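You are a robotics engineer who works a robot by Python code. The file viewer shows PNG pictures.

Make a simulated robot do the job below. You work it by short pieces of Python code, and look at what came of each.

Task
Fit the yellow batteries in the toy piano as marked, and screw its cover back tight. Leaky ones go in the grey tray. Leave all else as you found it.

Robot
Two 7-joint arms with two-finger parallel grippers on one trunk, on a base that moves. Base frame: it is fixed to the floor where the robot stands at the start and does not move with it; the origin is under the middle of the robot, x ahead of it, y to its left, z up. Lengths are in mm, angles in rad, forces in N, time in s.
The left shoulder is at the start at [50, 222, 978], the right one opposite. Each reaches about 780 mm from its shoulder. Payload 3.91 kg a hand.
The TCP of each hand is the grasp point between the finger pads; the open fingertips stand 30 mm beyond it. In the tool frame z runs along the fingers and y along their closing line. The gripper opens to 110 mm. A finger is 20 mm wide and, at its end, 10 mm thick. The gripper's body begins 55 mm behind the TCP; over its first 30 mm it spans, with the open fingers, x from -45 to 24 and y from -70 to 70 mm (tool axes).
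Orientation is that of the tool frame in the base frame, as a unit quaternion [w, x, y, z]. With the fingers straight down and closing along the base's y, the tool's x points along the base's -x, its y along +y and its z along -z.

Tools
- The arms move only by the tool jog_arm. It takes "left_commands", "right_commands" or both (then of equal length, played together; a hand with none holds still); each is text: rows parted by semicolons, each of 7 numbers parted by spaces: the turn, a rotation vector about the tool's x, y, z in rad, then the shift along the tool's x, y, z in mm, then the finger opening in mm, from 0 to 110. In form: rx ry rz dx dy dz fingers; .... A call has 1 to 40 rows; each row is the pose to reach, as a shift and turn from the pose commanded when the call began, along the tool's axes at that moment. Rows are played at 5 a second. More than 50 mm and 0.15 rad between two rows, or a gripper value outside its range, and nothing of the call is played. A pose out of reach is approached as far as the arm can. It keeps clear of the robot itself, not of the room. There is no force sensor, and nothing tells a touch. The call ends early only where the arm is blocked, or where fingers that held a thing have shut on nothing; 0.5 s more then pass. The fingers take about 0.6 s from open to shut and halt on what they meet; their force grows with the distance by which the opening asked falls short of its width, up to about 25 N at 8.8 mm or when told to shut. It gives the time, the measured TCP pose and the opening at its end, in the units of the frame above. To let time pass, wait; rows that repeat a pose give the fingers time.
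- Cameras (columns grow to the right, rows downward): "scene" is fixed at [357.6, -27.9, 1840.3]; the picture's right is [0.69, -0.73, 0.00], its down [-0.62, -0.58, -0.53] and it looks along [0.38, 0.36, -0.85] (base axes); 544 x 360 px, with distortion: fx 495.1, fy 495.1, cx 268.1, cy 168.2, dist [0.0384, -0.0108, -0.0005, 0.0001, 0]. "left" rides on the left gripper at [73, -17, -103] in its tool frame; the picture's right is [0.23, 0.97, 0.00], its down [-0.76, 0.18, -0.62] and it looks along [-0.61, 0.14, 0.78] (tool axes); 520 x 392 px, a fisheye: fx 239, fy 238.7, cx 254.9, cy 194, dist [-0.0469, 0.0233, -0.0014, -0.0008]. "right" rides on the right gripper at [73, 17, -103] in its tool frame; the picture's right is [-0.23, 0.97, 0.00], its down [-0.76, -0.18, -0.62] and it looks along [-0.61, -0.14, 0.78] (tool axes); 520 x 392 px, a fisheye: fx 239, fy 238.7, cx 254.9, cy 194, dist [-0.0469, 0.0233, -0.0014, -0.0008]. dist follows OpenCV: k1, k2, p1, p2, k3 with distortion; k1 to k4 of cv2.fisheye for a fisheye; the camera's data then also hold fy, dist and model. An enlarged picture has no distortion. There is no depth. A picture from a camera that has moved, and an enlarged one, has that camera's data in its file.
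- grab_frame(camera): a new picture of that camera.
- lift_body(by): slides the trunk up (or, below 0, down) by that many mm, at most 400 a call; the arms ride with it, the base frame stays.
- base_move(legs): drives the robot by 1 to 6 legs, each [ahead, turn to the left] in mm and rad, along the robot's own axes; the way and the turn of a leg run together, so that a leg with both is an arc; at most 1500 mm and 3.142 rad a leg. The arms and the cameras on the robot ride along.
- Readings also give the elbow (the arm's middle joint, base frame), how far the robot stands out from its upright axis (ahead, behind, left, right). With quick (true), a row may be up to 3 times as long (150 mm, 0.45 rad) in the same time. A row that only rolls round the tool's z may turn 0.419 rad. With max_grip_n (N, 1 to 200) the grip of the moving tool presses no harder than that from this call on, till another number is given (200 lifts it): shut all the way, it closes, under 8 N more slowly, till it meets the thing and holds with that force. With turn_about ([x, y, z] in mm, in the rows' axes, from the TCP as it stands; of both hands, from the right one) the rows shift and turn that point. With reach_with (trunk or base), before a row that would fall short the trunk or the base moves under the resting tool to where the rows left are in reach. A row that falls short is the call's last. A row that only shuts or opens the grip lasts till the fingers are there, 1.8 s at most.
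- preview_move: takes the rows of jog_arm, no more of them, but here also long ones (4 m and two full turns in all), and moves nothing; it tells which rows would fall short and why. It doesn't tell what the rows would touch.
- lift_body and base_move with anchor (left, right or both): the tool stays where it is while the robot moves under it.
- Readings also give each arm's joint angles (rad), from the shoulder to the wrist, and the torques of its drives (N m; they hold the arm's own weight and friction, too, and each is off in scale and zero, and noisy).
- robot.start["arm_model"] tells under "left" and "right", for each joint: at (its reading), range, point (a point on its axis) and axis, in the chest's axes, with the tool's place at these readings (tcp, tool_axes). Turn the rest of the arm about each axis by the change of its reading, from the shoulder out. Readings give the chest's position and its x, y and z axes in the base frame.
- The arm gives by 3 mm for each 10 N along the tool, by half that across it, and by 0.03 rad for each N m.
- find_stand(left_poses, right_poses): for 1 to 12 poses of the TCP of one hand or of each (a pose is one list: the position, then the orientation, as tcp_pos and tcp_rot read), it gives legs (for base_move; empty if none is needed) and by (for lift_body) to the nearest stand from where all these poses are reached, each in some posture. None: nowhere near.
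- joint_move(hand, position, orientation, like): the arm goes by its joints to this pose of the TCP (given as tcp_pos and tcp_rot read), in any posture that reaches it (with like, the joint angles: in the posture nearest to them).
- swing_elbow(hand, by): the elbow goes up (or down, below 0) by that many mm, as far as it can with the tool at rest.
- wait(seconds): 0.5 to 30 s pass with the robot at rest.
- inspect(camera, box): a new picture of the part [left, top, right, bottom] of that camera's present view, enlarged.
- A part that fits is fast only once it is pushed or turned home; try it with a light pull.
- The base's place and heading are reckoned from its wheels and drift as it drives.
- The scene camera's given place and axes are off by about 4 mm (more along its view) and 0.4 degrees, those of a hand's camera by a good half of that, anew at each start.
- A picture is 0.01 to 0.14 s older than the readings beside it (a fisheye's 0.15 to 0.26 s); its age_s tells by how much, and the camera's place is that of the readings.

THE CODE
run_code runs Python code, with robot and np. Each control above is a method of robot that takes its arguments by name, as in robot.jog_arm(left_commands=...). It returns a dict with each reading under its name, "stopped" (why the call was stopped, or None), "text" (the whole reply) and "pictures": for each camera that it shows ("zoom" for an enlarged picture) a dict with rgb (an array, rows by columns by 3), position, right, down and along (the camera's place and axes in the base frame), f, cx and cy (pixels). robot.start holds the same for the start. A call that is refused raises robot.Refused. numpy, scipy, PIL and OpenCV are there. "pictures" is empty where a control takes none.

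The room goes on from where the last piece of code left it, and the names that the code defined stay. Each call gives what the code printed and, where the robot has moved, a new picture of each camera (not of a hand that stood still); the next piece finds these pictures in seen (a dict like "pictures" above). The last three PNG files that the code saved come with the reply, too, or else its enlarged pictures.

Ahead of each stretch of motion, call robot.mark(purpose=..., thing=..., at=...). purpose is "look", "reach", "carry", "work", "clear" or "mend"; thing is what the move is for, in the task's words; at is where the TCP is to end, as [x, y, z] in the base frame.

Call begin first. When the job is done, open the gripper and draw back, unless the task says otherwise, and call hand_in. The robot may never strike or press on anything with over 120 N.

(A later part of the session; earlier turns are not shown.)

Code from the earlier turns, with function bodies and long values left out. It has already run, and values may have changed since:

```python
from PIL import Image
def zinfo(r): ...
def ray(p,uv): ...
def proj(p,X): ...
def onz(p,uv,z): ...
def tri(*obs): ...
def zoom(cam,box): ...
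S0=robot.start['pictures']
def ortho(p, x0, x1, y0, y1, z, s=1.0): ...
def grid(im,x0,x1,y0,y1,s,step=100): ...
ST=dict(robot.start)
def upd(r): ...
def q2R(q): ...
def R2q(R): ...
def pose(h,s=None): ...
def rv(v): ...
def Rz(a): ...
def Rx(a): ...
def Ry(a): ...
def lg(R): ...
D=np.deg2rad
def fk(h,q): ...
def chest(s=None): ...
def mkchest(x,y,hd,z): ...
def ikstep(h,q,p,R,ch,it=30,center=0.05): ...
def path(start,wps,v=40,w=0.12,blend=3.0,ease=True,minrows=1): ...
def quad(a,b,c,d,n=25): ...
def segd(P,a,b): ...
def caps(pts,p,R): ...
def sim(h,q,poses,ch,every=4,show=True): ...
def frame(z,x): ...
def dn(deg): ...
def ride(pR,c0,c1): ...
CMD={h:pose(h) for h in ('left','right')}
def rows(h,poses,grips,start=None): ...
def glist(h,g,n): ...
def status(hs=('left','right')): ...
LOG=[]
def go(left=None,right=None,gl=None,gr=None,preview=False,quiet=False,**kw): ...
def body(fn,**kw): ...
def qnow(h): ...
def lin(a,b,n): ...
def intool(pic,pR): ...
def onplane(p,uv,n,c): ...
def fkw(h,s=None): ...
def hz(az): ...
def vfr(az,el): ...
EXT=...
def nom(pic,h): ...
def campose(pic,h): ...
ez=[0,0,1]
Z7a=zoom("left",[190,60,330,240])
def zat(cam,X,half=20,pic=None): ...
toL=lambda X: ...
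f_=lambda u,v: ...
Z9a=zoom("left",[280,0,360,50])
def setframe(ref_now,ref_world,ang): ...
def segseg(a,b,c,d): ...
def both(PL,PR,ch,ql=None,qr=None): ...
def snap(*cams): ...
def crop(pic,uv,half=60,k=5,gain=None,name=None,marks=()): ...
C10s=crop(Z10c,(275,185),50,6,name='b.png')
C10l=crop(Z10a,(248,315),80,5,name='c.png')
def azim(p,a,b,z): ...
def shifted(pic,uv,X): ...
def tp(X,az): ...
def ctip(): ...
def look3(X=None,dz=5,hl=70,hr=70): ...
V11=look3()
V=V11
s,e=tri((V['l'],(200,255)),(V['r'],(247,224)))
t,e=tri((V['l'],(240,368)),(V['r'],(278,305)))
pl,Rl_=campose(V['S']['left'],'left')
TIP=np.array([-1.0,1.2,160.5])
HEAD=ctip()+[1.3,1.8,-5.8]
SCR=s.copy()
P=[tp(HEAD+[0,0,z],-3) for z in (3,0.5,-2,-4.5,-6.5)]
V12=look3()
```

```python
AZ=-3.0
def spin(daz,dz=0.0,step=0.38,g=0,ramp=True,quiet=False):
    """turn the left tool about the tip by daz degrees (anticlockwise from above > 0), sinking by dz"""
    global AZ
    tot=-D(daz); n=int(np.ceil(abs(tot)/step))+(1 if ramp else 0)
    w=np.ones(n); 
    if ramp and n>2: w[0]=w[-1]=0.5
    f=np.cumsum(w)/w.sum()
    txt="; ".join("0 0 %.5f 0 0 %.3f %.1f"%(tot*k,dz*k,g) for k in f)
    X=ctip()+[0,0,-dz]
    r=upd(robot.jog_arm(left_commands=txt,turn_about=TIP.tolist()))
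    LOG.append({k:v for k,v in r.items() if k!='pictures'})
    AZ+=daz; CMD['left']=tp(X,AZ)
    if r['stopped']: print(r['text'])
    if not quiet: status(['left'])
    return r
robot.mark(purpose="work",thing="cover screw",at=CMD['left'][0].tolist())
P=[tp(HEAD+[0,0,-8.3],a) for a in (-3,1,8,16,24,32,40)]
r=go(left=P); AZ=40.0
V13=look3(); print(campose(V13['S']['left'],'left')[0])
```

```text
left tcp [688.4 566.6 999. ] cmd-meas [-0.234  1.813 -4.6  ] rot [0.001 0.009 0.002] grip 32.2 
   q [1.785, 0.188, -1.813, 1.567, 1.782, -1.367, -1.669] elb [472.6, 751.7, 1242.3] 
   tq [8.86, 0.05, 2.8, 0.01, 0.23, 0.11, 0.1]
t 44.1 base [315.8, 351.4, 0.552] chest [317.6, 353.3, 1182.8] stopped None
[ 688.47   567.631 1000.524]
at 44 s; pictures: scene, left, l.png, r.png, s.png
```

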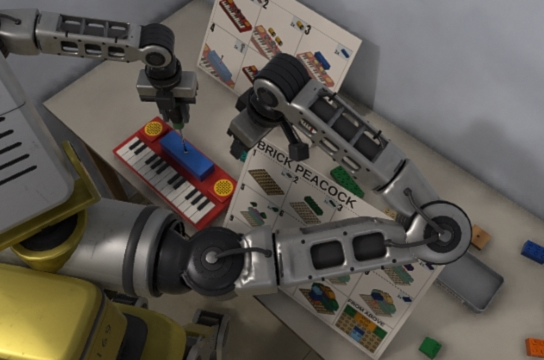

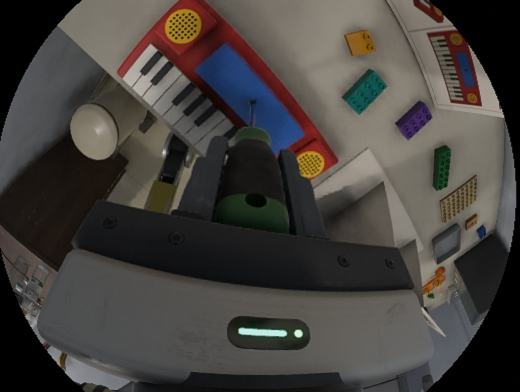

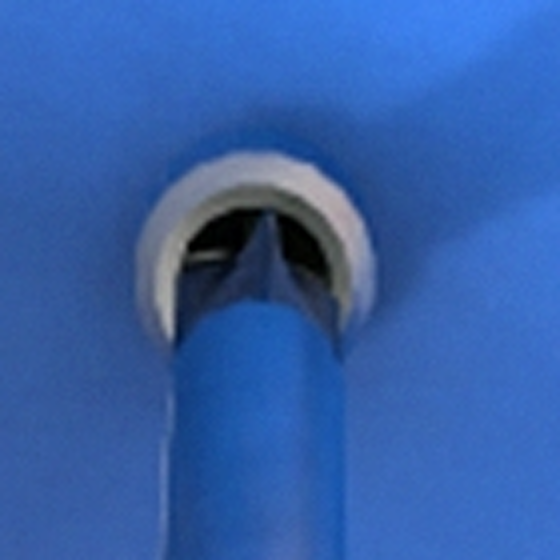

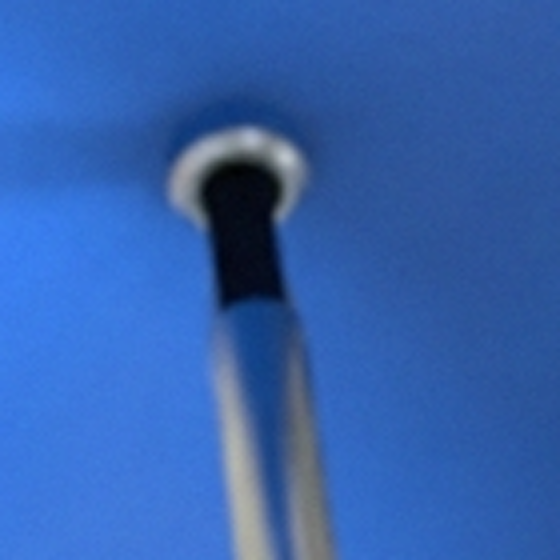

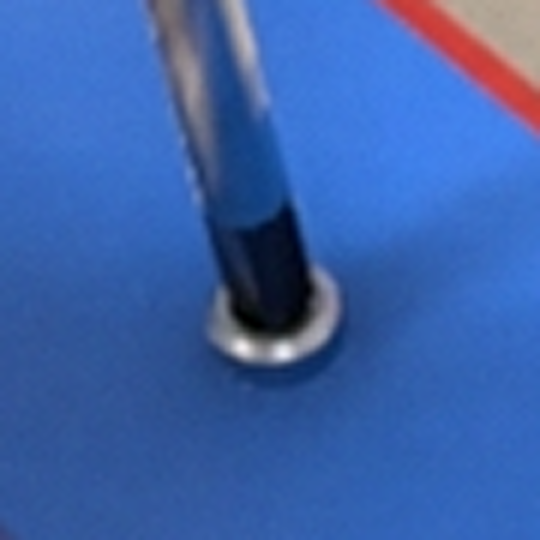

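```python
r=spin(250,dz=-2.2)
V14=look3(); print(campose(V14['S']['left'],'left')[0])
```

```text
left tcp [689.6 566.2 999.6] cmd-meas [ 0.041  0.121 -3.   ] rot [-0.003 -0.005  0.001] grip 31.8 
   q [2.089, 0.028, -2.203, 1.541, 2.197, -1.07, 2.534] elb [474.3, 702.8, 1323.2] 
   tq [10.29, 0.81, 3.13, -2.15, -0.02, 0.78, 0.1]
t 47.1 base [315.8, 351.4, 0.552] chest [317.7, 353.4, 1182.7] stopped None
[ 689.748  566.178 1000.725]
at 47 s; pictures: scene, left, l.png, r.png, s.png
```

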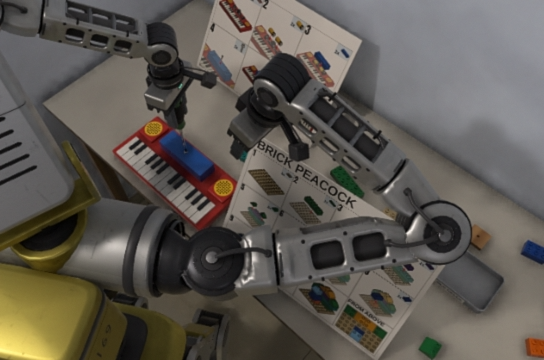

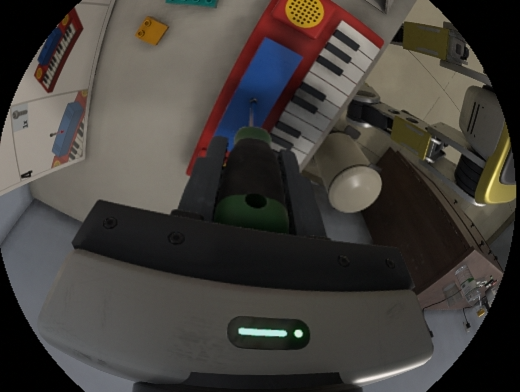

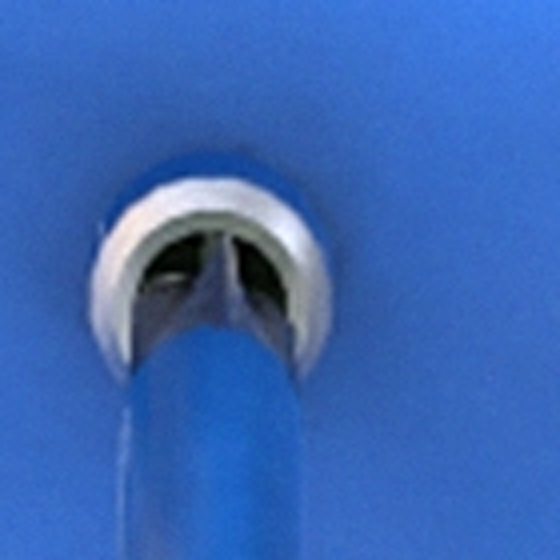

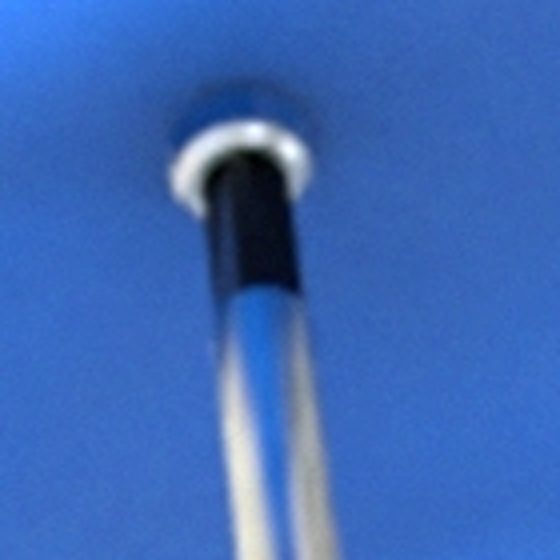

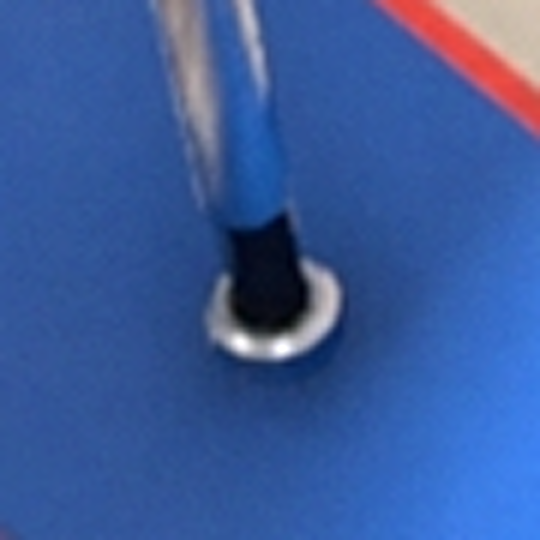

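```python
def seq(steps,quiet=False,g=0):
    """steps: list of (daz_deg, dz_down) per row, cumulative"""
    global AZ
    txt="; ".join("0 0 %.5f 0 0 %.3f %.1f"%(-D(a),z,g) for a,z in steps)
    X=ctip()+[0,0,-steps[-1][1]]
    r=upd(robot.jog_arm(left_commands=txt,turn_about=TIP.tolist()))
    LOG.append({k:v for k,v in r.items() if k!='pictures'})
    AZ+=steps[-1][0]; CMD['left']=tp(X,AZ)
    if r['stopped']: print(r['text'])
    if not quiet: status(['left'])
    return r
def turnrows(a0,a1,z0,z1,step=22.8):
    n=int(np.ceil(abs(a1-a0)/step))+1; w=np.ones(n); w[0]=w[-1]=0.5; f=np.cumsum(w)/w.sum()
    return [(a0+(a1-a0)*k,z0+(z1-z0)*k) for k in f]
def rewind(a,lift=9.5,zend=0.0):
    return [(0,-lift*0.55),(0,-lift)]+turnrows(0,a,-lift,-lift)+[(a,-lift+1.5),(a,-lift*0.55),(a,-lift*0.25),(a,zend)]
r=seq(rewind(-270,zend=-0.5))
V15=look3(); print(campose(V15['S']['left'],'left')[0])
```

```text
left tcp [ 689.7  567.3 1000. ] cmd-meas [-1.    1.02 -2.9 ] rot [ 0.005 -0.003 -0.001] grip 31.8 
   q [1.74, 0.19, -1.754, 1.546, 1.747, -1.426, -2.021] elb [472.7, 755.7, 1229.1] 
   tq [11.91, 0.4, 5.18, -0.95, -0.48, 0.15, 0.05]
t 51.1 base [315.8, 351.4, 0.552] chest [319.2, 352.9, 1182.2] stopped None
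[ 691.087  566.981 1000.053]
at 51 s; pictures: scene, left, l.png, r.png, s.png
```

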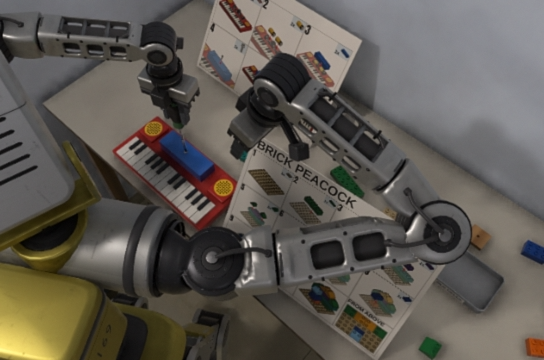

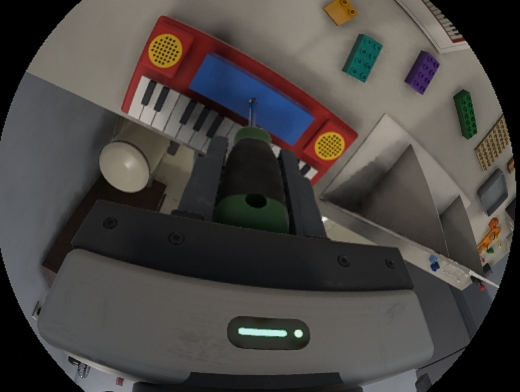

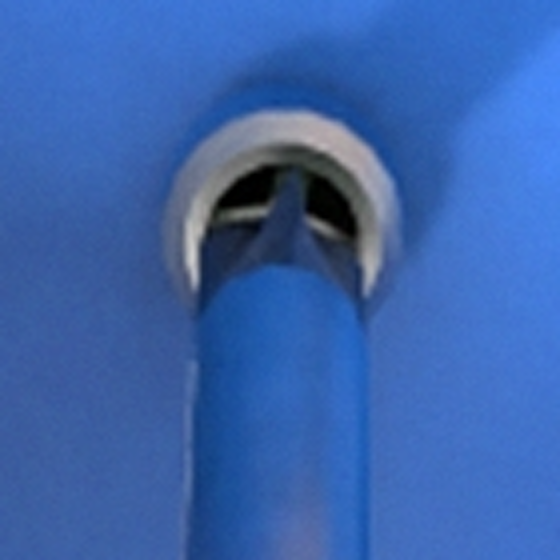

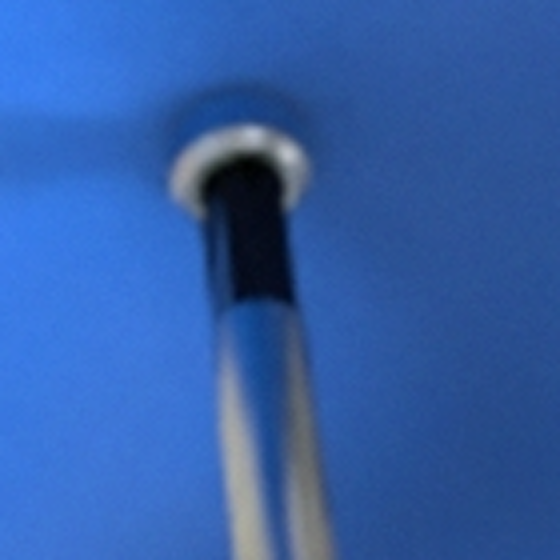

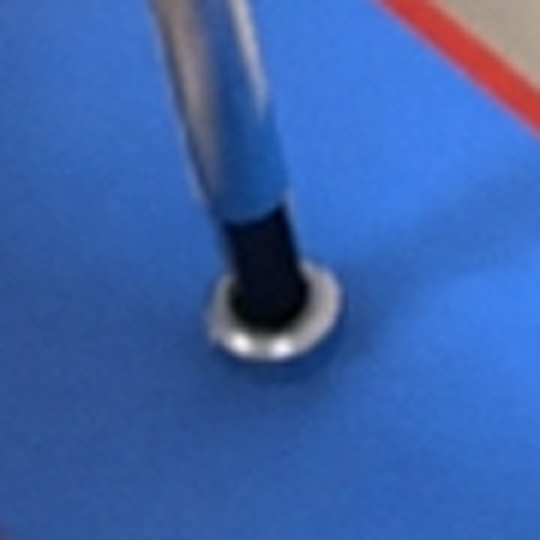

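```python
TURNED=293
r=seq(turnrows(0,270,0,-0.7)+[(270,-5.7),(270,-10)]); TURNED+=270
V16=look3(); print(campose(V16['S']['left'],'left')[0], ctip())
```

```text
left tcp [ 689.   566.7 1006.7] cmd-meas [ 0.641 -0.379  0.4  ] rot [-0.001  0.006  0.001] grip 31.8 
   q [2.086, 0.056, -2.164, 1.559, 2.161, -1.093, 2.559] elb [468.4, 707.8, 1321.1] 
   tq [12.51, 2.7, 4.49, -2.61, 0.13, -0.06, 0.05]
t 54.5 base [315.8, 351.4, 0.552] chest [319.5, 352.9, 1182.6] stopped None
[ 689.586  564.365 1008.242] [688.171 566.851 846.6  ]
at 54 s; pictures: scene, left, l.png, r.png, s.png
```

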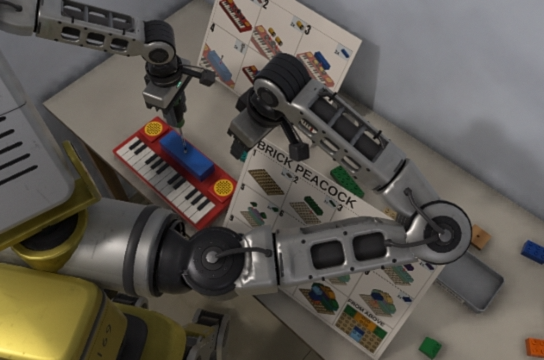

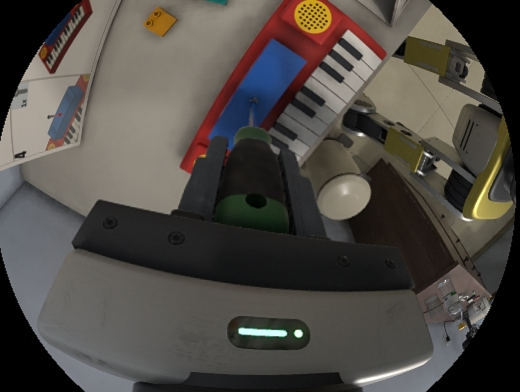

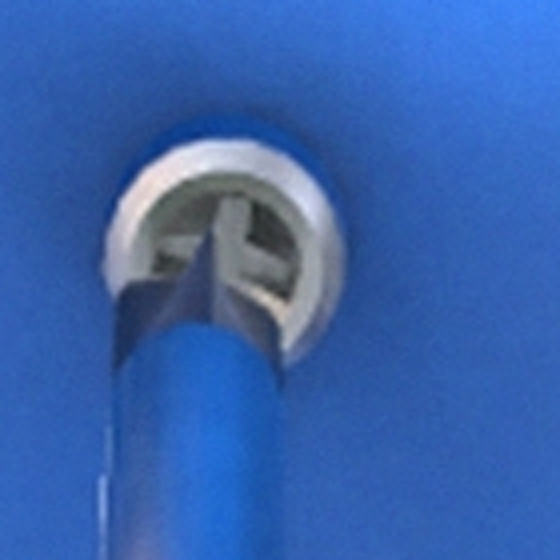

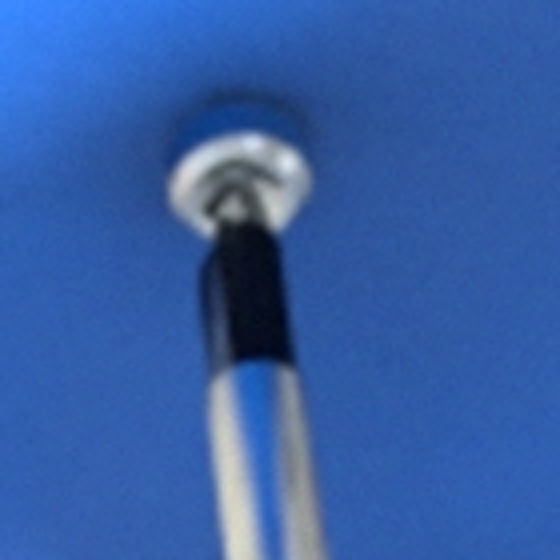

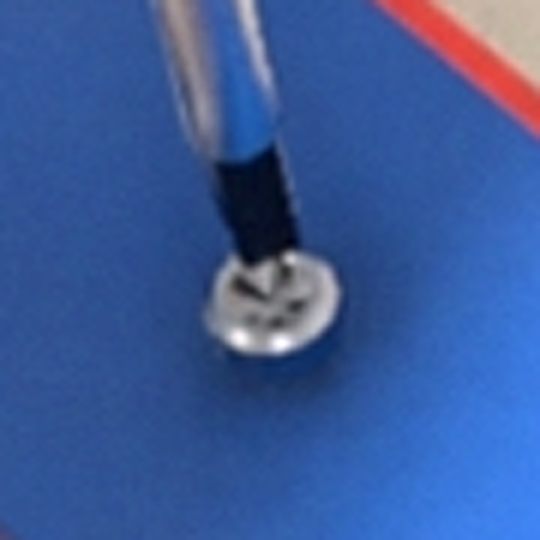

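```python
def headedge(V):
    im=V['zs']['rgb'].astype(float); u,v=proj(V['zs'],onz(C10s,(300,410),840)); u=int(round(u)); v=int(round(v))
    a=im[v-25:v+20,u-3:u+4]; ratio=a[...,0].mean(1)/(a[...,2].mean(1)+1e-3)
    idx=np.where(ratio>0.72)[0][-1]
    return v-25+idx+(ratio[idx]-0.72)/(ratio[idx]-ratio[idx+1])
PXMM=(proj(V16['zs'],onz(C10s,(300,410),840))-proj(V16['zs'],onz(C10s,(300,410),840)+[0,0,1]))[1]
E0=headedge(V12)
rise=lambda V:round((E0-headedge(V))/PXMM,2)
print([rise(V) for V in (V11,V12,V13,V14,V15,V16)])
def cycle(sign=1,lift=9.3,dz=0.72,push=0.0):
    a=-270*sign
    s=turnrows(0,a,0,0)+[(a,1.5),(a,lift*0.45),(a,lift*0.75),(a,lift+push)]
    s+=turnrows(a,0,lift+push,lift+push-sign*dz)+[(0,lift*0.45-sign*dz),(0,-sign*dz)]
    return s
r=seq(cycle()); TURNED+=270
V17=look3(); print(campose(V17['S']['left'],'left')[0], ctip(), 'rise',rise(V17),TURNED)
```

```text
[np.float64(0.04), np.float64(0.0), np.float64(0.03), np.float64(0.47), np.float64(0.53), np.float64(1.13)]
left tcp [ 691.7  565.8 1007.8] cmd-meas [-2.059  0.521  0.02 ] rot [-0.     0.003  0.001] grip 31.9 
   q [2.049, 0.073, -2.121, 1.546, 2.114, -1.131, 2.576] elb [470.3, 711.8, 1309.4] 
   tq [12.82, 2.54, 4.96, -1.96, 0.06, -0.08, 0.01]
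t 61.2 base [315.8, 351.4, 0.552] chest [318.2, 353.0, 1183.0] stopped None
[ 690.954  564.999 1007.81 ] [688.171 566.851 847.32 ] rise 1.75 833
at 61 s; pictures: scene, l.png, r.png, s.png
```

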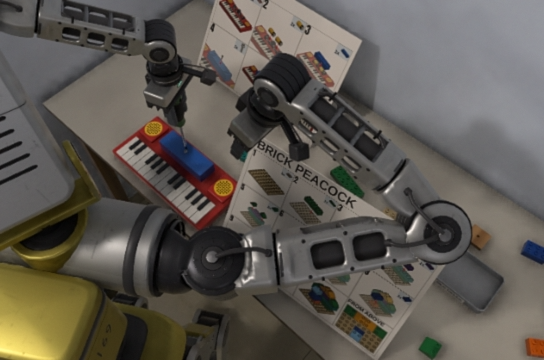

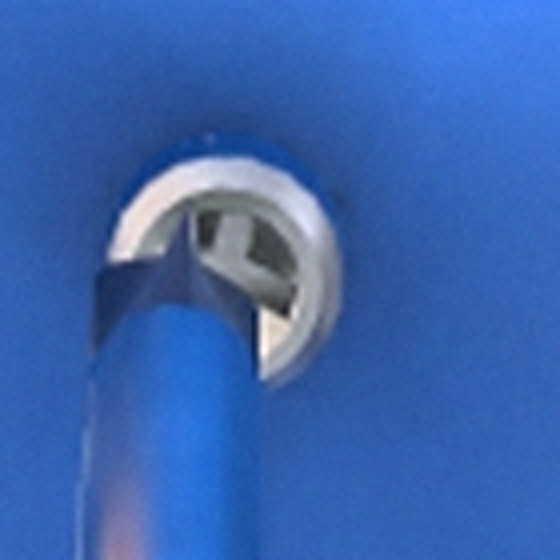

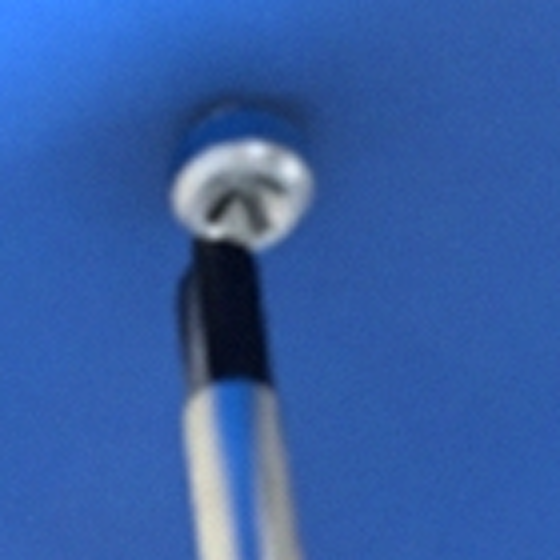

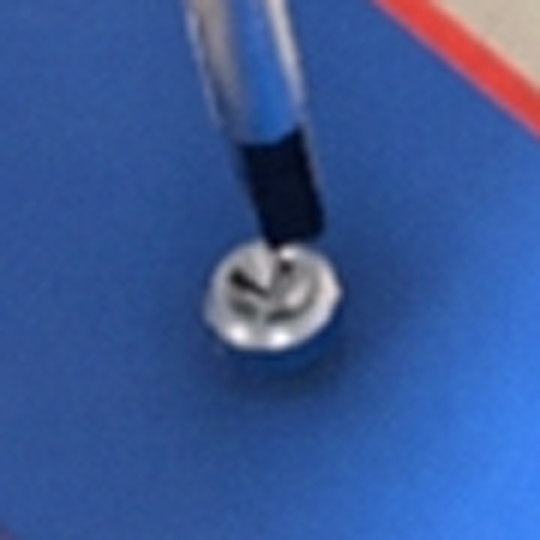

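```python
for V,sh,sl,sr,tr in [(V16,(198,300),(223,256),(241,203),(246,265)),(V17,(177,283),(222,272),(243,210),(224,286))]:
    print('shoulder in cam frame',onplane(nom(V['l'],'left'),sh,ez,156.5))
    s,_=tri((V['l'],sl),(V['r'],sr)); t,_=tri((V['l'],sh),(V['r'],tr)); print(' offset',t-s)
    p,R=campose(V['S']['left'],'left'); print(' tip by cam pose',p+R@TIP,' by reading',pose('left',V['st'])[0]+pose('left',V['st'])[1]@TIP)
for V in (V11,V12,V13,V14,V15):
    p,R=campose(V['S']['left'],'left'); print(' tip by cam pose',p+R@TIP,' by reading',pose('left',V['st'])[0]+pose('left',V['st'])[1]@TIP)
Zh=zoom("left",[190,60,330,240])
Image.fromarray(np.hstack([Z7a['rgb'],Zh['rgb']])).save('a.png')
```

```text
shoulder in cam frame [ -1.826  -1.355 156.5  ]
 offset [0.456 0.764 4.959]
 tip by cam pose [688.666 565.104 847.739]  by reading [688.425 567.388 846.195]
shoulder in cam frame [ -1.842  -1.241 156.5  ]
 offset [ 2.106 -0.344  7.043]
 tip by cam pose [689.756 565.22  847.307]  by reading [690.678 566.409 847.297]
 tip by cam pose [686.415 563.337 849.356]  by reading [687.047 565.274 847.198]
 tip by cam pose [687.352 566.277 838.857]  by reading [688.189 565.849 839.208]
 tip by cam pose [689.905 566.006 840.031]  by reading [689.828 564.872 838.508]
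 tip by cam pose [687.109 567.03  840.242]  by reading [687.342 567.283 839.112]
 tip by cam pose [690.038 564.93  839.562]  by reading [688.651 565.086 839.511]
at 61 s; pictures: a.png
```

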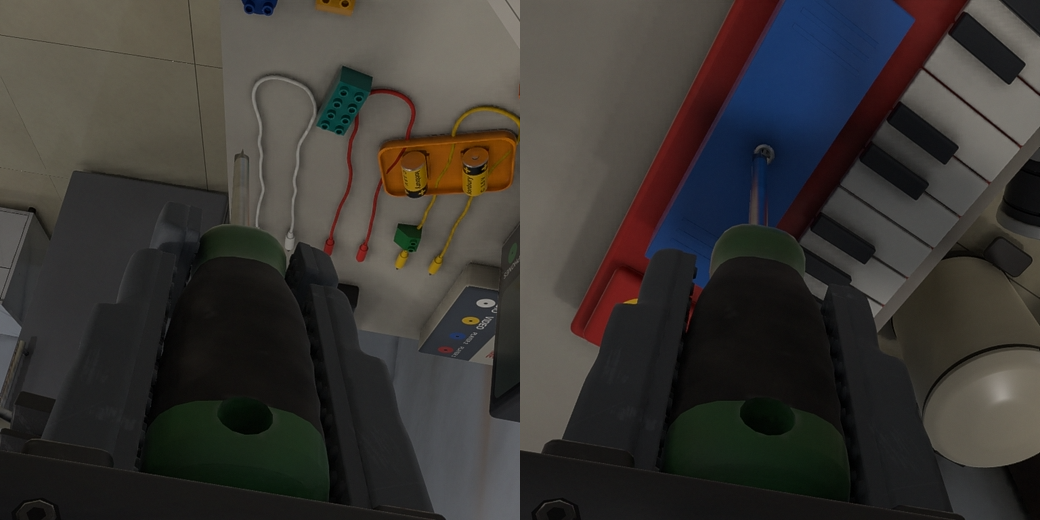

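```python
r=seq(turnrows(0,-270,0,0))
V18=look3(); print(campose(V18['S']['left'],'left')[0], ctip(), 'rise',rise(V18),TURNED)
```

```text
left tcp [ 689.7  568.4 1007.8] cmd-meas [-1.   -0.08  0.02] rot [0.002 0.002 0.001] grip 31.9 
   q [1.735, 0.197, -1.723, 1.557, 1.733, -1.454, -2.012] elb [470.0, 754.6, 1228.7] 
   tq [13.3, 0.88, 5.81, -0.33, 0.11, 0.09, 0.1]
t 64.2 base [315.8, 351.4, 0.552] chest [318.9, 352.9, 1182.9] stopped None
[ 688.71   566.398 1009.388] [688.171 566.851 847.32 ] rise 1.83 833
at 64 s; pictures: scene, left, l.png, r.png, s.png
```

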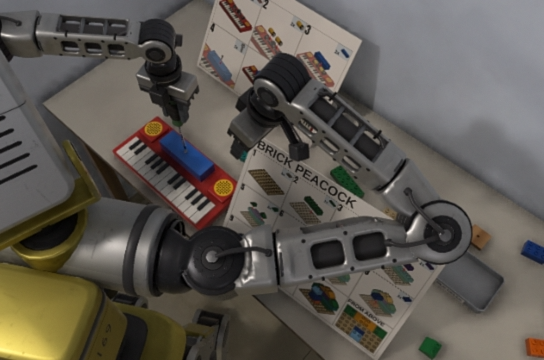

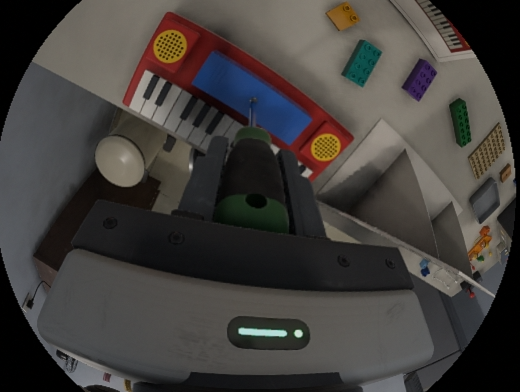

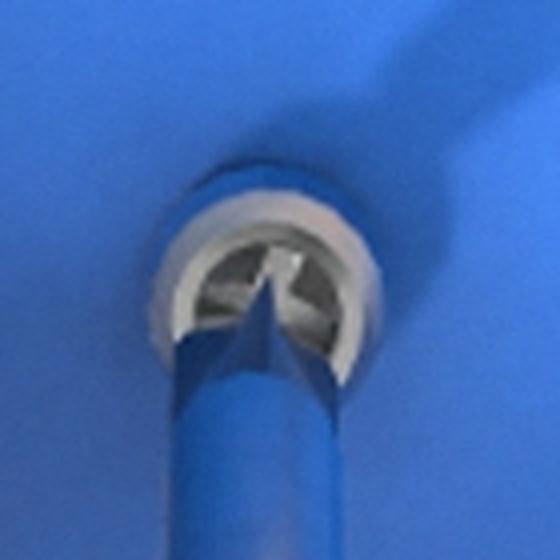

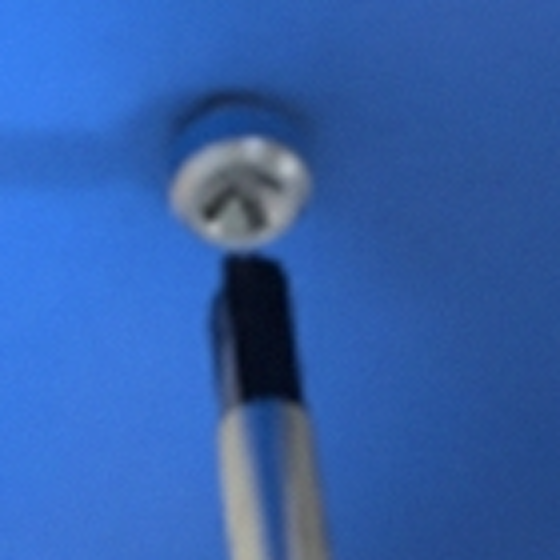

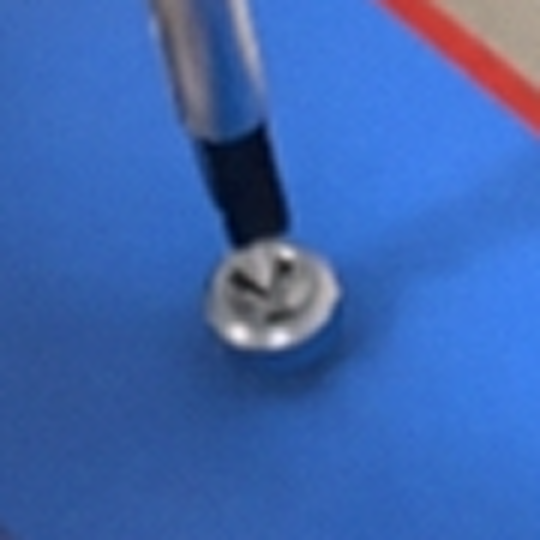

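```python
r=seq([(-2,2),(-4,4.5),(-4,7),(-4,9.3)]+turnrows(-4,270,9.3,8.7)+[(270,3.6),(270,-0.6)]); TURNED+=270
V19=look3(); print(campose(V19['S']['left'],'left')[0], ctip(), 'rise',rise(V19),TURNED)
```

```text
left tcp [ 690.   566.2 1006.4] cmd-meas [-0.359  0.121  2.02 ] rot [ 0.     0.    -0.001] grip 31.9 
   q [2.016, 0.093, -2.073, 1.546, 2.066, -1.169, 2.599] elb [472.3, 720.9, 1299.9] 
   tq [12.52, 2.23, 5.14, -2.3, 0.11, -0.08, 0.01]
t 68.5 base [315.8, 351.4, 0.552] chest [319.3, 353.1, 1181.8] stopped None
[ 689.736  564.067 1008.337] [688.171 566.851 847.92 ] rise 2.37 1103
at 69 s; pictures: scene, left, l.png, r.png, s.png
```

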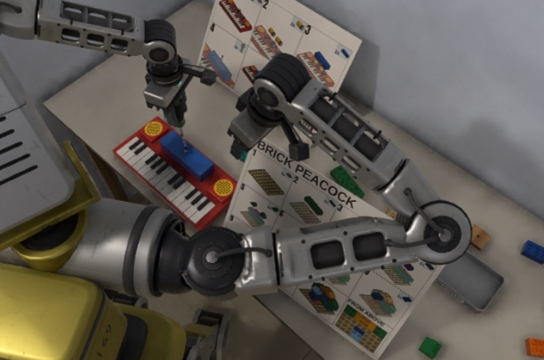

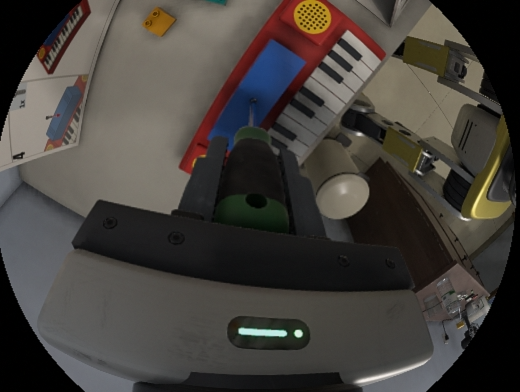

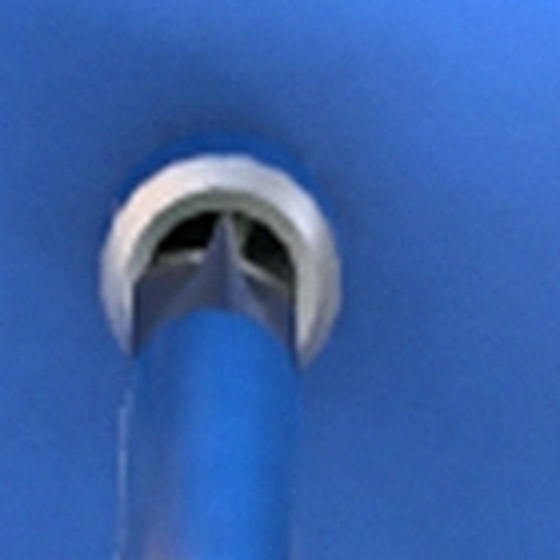

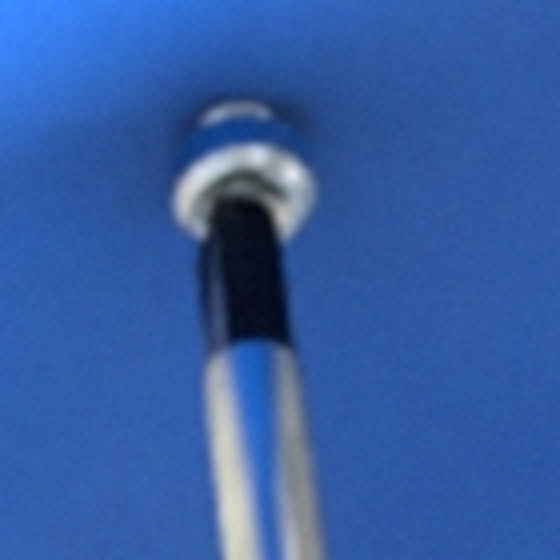

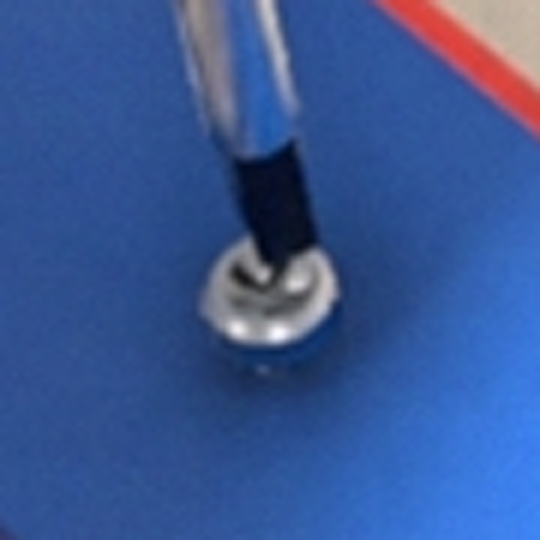

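```python
r=seq([(0,-2.5)]+turnrows(0,-274,-2.5,-0.5))
V20=look3(); print(campose(V20['S']['left'],'left')[0], ctip(), 'rise',rise(V20),TURNED)
```

```text
left tcp [ 688.8  566.7 1010.7] cmd-meas [ 0.002  1.58  -1.78 ] rot [0.001 0.004 0.002] grip 31.9 
   q [1.733, 0.197, -1.712, 1.555, 1.731, -1.464, -2.082] elb [471.2, 753.7, 1226.4] 
   tq [12.64, 0.0, 6.31, -0.57, -0.04, 0.01, 0.1]
t 71.9 base [315.8, 351.4, 0.552] chest [319.4, 353.2, 1181.3] stopped None
[ 689.378  566.248 1010.362] [688.171 566.851 848.42 ] rise 2.44 1103
at 72 s; pictures: scene, left, l.png, r.png, s.png
```

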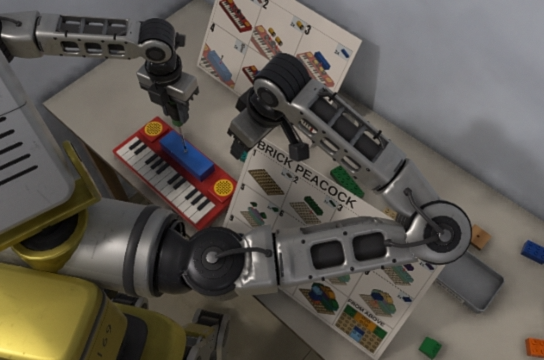

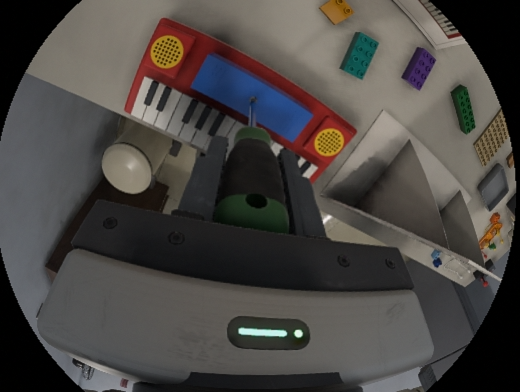

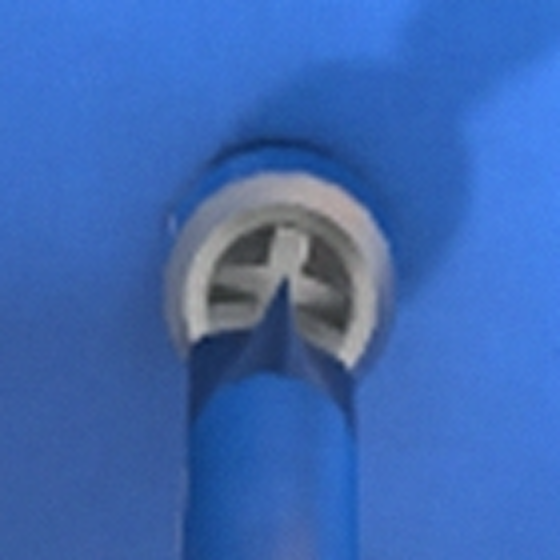

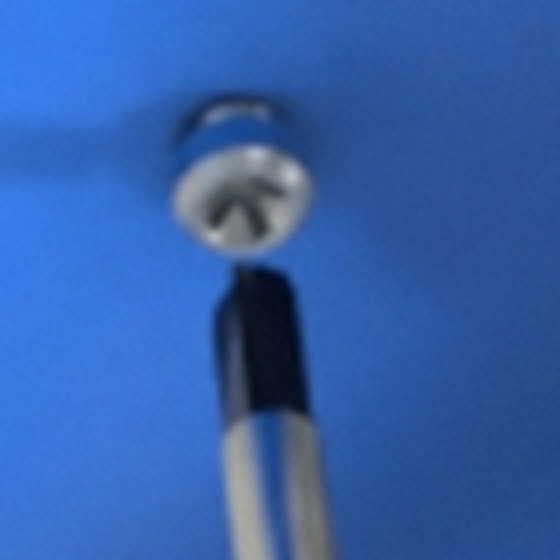

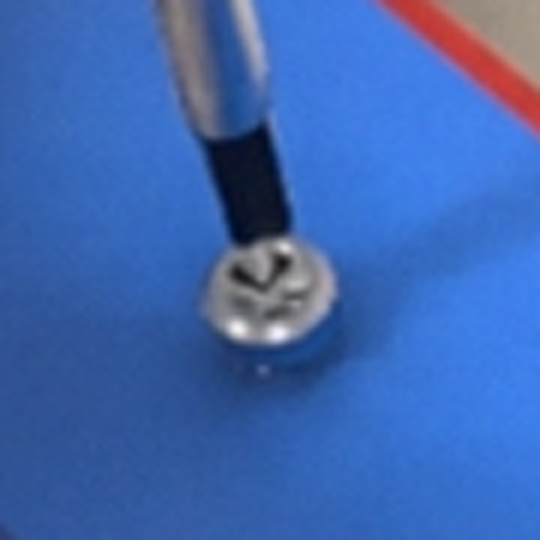

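```python
def stroke(a=274,lift=9.3,dz=0.6,out=2.0):
    return [(0,2),(0,4.5),(0,7),(0,lift)]+turnrows(0,a,lift,lift-dz)+[(a,3.0),(a,-dz-out)]
r=seq(stroke()); TURNED+=270
V21=look3(); print(campose(V21['S']['left'],'left')[0], ctip(), 'rise',rise(V21),TURNED)
```

```text
left tcp [ 688.7  566.  1011.1] cmd-meas [0.941 0.321 0.42 ] rot [ 0.004 -0.001  0.004] grip 31.9 
   q [2.0, 0.115, -2.042, 1.557, 2.039, -1.194, 2.608] elb [471.3, 727.8, 1298.7] 
   tq [13.27, 2.15, 5.57, -1.72, 0.16, -0.08, 0.09]
t 76.3 base [315.8, 351.4, 0.552] chest [319.4, 353.2, 1181.9] stopped None
[ 689.446  566.583 1012.947] [688.171 566.851 851.02 ] rise 3.07 1373
at 76 s; pictures: scene, left, l.png, r.png, s.png
```

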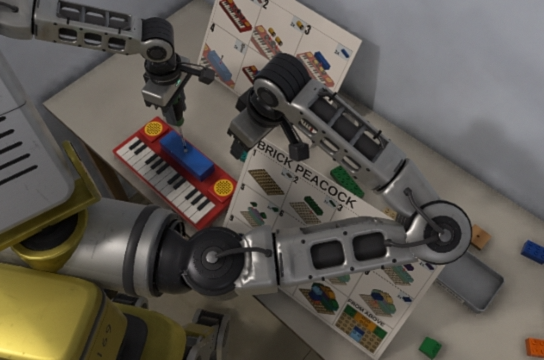

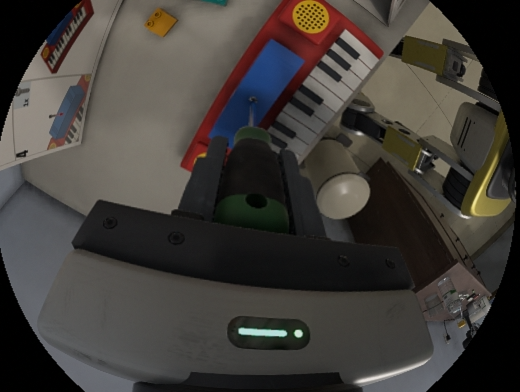

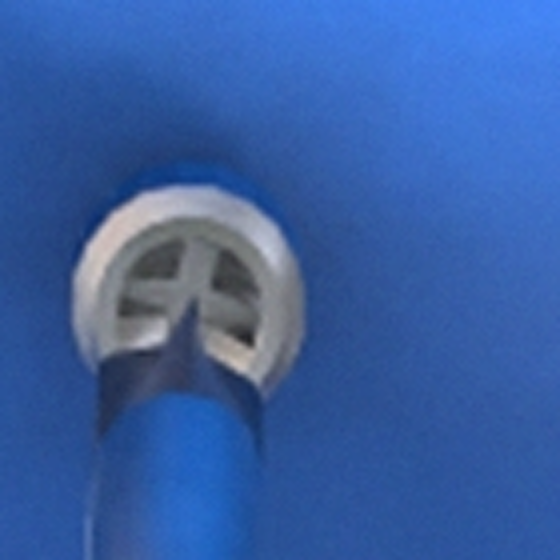

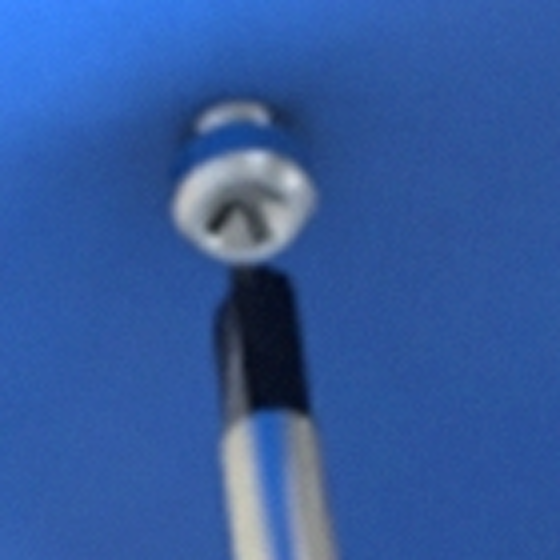

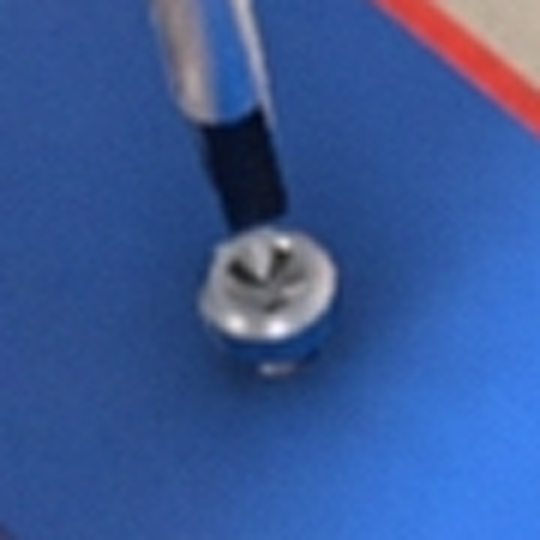

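```python
def fullcycle():
    s=turnrows(0,-274,0,2.0)
    return s+[(-274+a,2.0+z) for a,z in stroke()]
r=seq(fullcycle()); TURNED+=270
V22=look3(); print(campose(V22['S']['left'],'left')[0], ctip(), 'rise',rise(V22),TURNED)
```

```text
left tcp [ 690.   565.5 1012.2] cmd-meas [-0.359  0.821 -0.08 ] rot [0.001 0.002 0.001] grip 31.9 
   q [1.97, 0.126, -1.998, 1.55, 2.002, -1.234, 2.627] elb [470.6, 730.7, 1290.7] 
   tq [12.94, 1.98, 5.56, -1.59, 0.08, -0.03, 0.01]
t 83.5 base [315.8, 351.4, 0.552] chest [319.3, 353.9, 1181.5] stopped None
[ 689.302  565.758 1013.906] [688.171 566.851 851.62 ] rise -0.95 1643
at 84 s; pictures: scene, l.png, r.png, s.png
```

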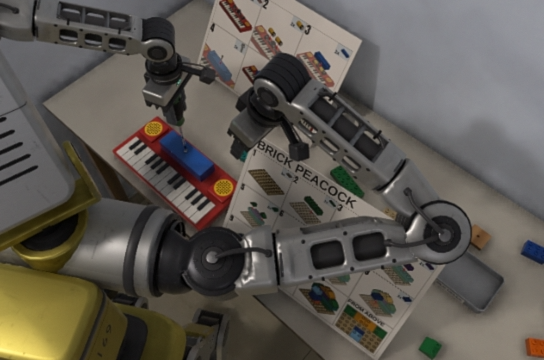

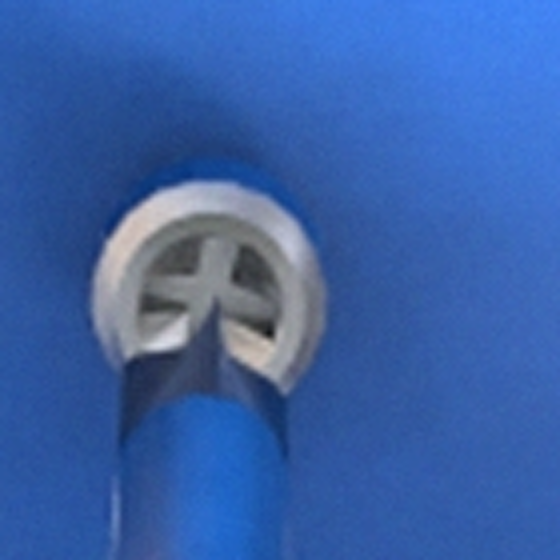

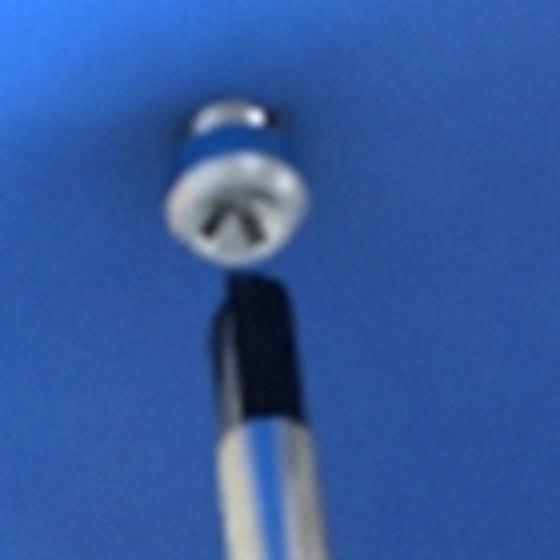

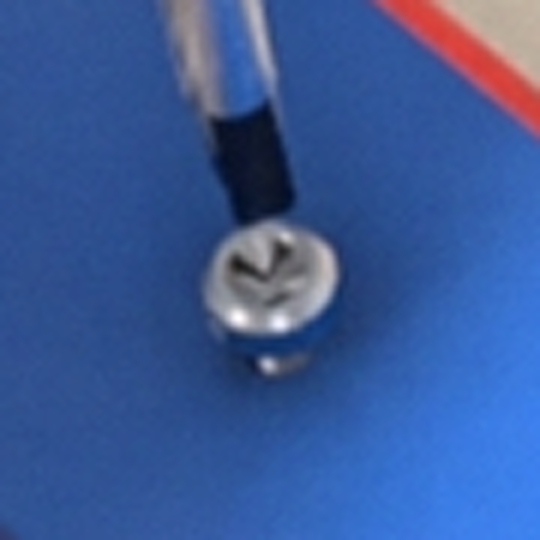

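```python
def headedge(V):
    im=V['zs']['rgb'].astype(float); u,v=proj(V['zs'],onz(C10s,(300,410),840)); u=int(round(u)); v=int(round(v))
    a=im[v-25:v+20,u-3:u+4]; ratio=a[...,0].mean(1)/(a[...,2].mean(1)+1e-3)
    idx=22
    while idx<len(ratio)-2 and ratio[idx+1]>0.72: idx+=1
    return v-25+idx+(ratio[idx]-0.72)/(ratio[idx]-ratio[idx+1])
print([rise(V) for V in (V16,V17,V19,V21,V22)])
if rise(V22)-rise(V21)>0.45:
    r=seq(fullcycle()); TURNED+=270
    V23=look3(); print(campose(V23['S']['left'],'left')[0], ctip(), 'rise',rise(V23),TURNED)
```

```text
[np.float64(1.13), np.float64(1.75), np.float64(2.37), np.float64(3.07), np.float64(3.71)]
left tcp [ 688.5  565.4 1011.8] cmd-meas [1.141 0.921 0.92 ] rot [ 0.     0.007 -0.001] grip 31.9 
   q [1.941, 0.143, -1.958, 1.562, 1.957, -1.26, 2.651] elb [468.3, 735.9, 1283.6] 
   tq [12.55, 0.81, 5.28, -1.93, 0.13, 0.02, 0.01]
t 90.6 base [315.8, 351.4, 0.552] chest [319.2, 353.9, 1181.6] stopped None
[ 688.086  565.204 1013.082] [688.171 566.851 852.22 ] rise 3.23 1913
at 91 s; pictures: scene, l.png, r.png, s.png
```

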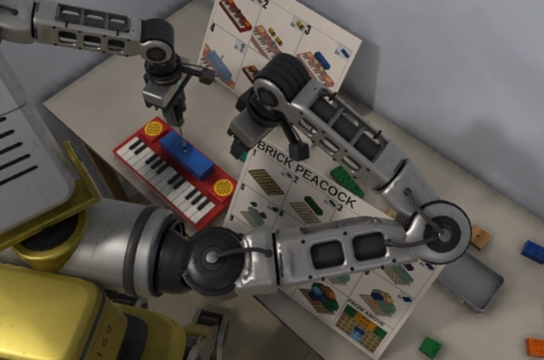

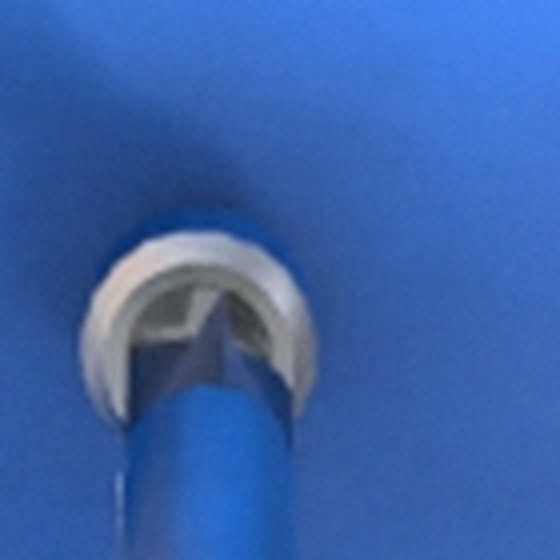

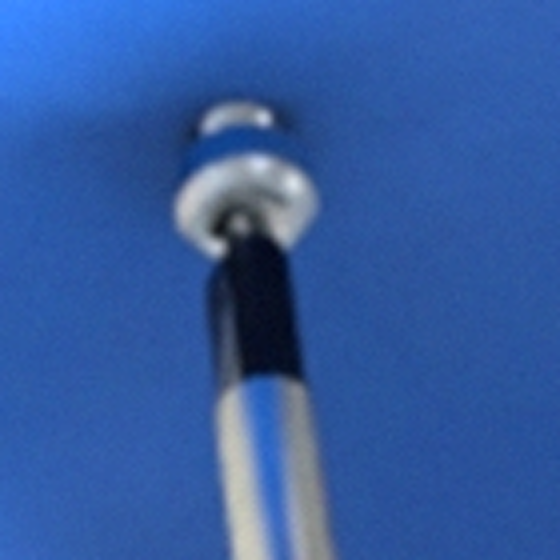

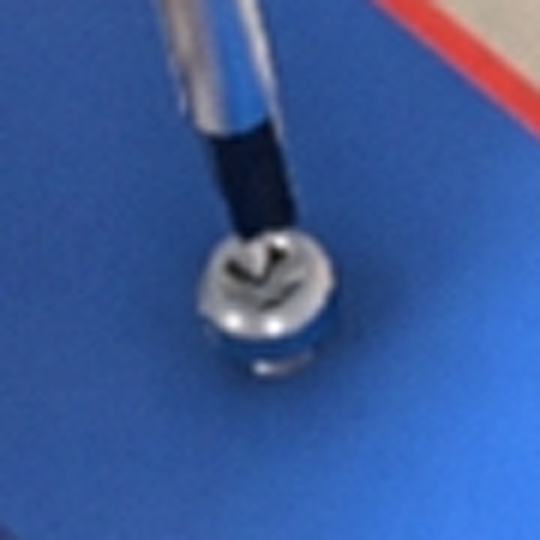

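```python
chA=chest()
def campic(pR,h):
    p,R=pR; o={k:v for k,v in S0[h].items() if k!='rgb'}; o['position']=p+R@EXT[h][0]; o['right'],o['down'],o['along']=(R@EXT[h][1]).T; return o
COV=np.array([687.5,566,836.])
for pos in [(480,700,1060),(470,660,1050)]:
    for az in (290,260,230,200):
        c=campic((np.array(pos,float),dn(az)),'left'); print(pos,az,[np.round(proj(c,COV+[0,y,-20])) for y in (-70,0,70)])
PARKL=(np.array([480,700,1060.]),dn(225))
PL=path(CMD['left'],[(CMD['left'][0]+[0,0,35],dn(288),20),PARKL]); ql=sim('left',qnow('left'),PL,chA,every=5)
PR=[CMD['right']]*3+path(CMD['right'],[((690,500,1100),dn(-89)),(COV+[0,0,115],dn(-89))],v=32); qr=sim('right',qnow('right'),PR,chA,every=3)
both(PL,PR,chA)
go(left=PL,right=PR,preview=True)
```

```text
(480, 700, 1060) 290 [array([209., -86.]), array([181., -51.]), array([156., -12.])]
(480, 700, 1060) 260 [array([121., -29.]), array([120.,  11.]), array([122.,  53.])]
(480, 700, 1060) 230 [array([86., 56.]), array([106.,  86.]), array([127., 117.])]
(480, 700, 1060) 200 [array([100., 135.]), array([130., 150.]), array([162., 167.])]
(470, 660, 1050) 290 [array([185., -71.]), array([158., -32.]), array([135.,   9.])]
(470, 660, 1050) 260 [array([111.,  -5.]), array([112.,  36.]), array([116.,  78.])]
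(470, 660, 1050) 230 [array([90., 78.]), array([111., 109.]), array([134., 140.])]
(470, 660, 1050) 200 [array([113., 150.]), array([145., 167.]), array([178., 183.])]
0 [ 690.  566. 1016.] [ 1.93  0.15 -1.94  1.55  1.95 -1.29  2.65] err 0.0 0.000 elb [ 470.  738. 1280.]
5 [ 627.  606. 1051.] [ 1.96  0.41 -1.83  1.83  1.9  -1.4   2.34] err 0.0 0.000 elb [ 412.  793. 1284.]
10 [ 514.  678. 1058.] [ 1.97  0.9  -1.76  2.21  1.84 -1.53  1.69] err 0.0 0.000 elb [ 286.  855. 1256.]
13 [ 480.  700. 1060.] [ 1.96  1.06 -1.73  2.29  1.83 -1.59  1.45] err 0.0 0.000 elb [ 241.  861. 1240.]
{'peacock': (116, 'cam', 0), 'wall': (83, 'upper', 12)}
0 [ 690.  335. 1140.] [ 1.77  1.26 -1.18  2.33  2.   -1.62  0.11] err 0.0 0.000 elb [ 714.   11. 1210.]
3 [ 690.  340. 1139.] [ 1.79  1.24 -1.21  2.32  1.99 -1.62  0.12] err 0.0 0.000 elb [ 718.   16. 1213.]
6 [ 690.  408. 1122.] [ 1.81  0.91 -1.35  2.17  1.88 -1.64  0.28] err 0.0 0.000 elb [ 760.  104. 1233.]
9 [ 690.  491. 1094.] [ 1.83  0.55 -1.52  1.89  1.83 -1.65  0.33] err 0.0 0.000 elb [ 769.  210. 1250.]
12 [ 689.  536. 1020.] [ 1.72  0.39 -1.66  1.76  1.7  -1.52  0.33] err 0.0 0.000 elb [ 767.  258. 1222.]
15 [688. 564. 956.] [ 1.6   0.29 -1.73  1.64  1.59 -1.42  0.31] err 0.0 0.000 elb [ 761.  288. 1188.]
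16 [688. 566. 951.] [ 1.59  0.29 -1.73  1.63  1.58 -1.42  0.31] err 0.0 0.000 elb [ 761.  290. 1184.]
{'peacock': (56, 'fing', 5)}
arm-arm (54, 'cam', 'body', 8) (88, 'body', 'body', 16)
17 rows: every row is in reach
at 91 s; pictures: scene
```

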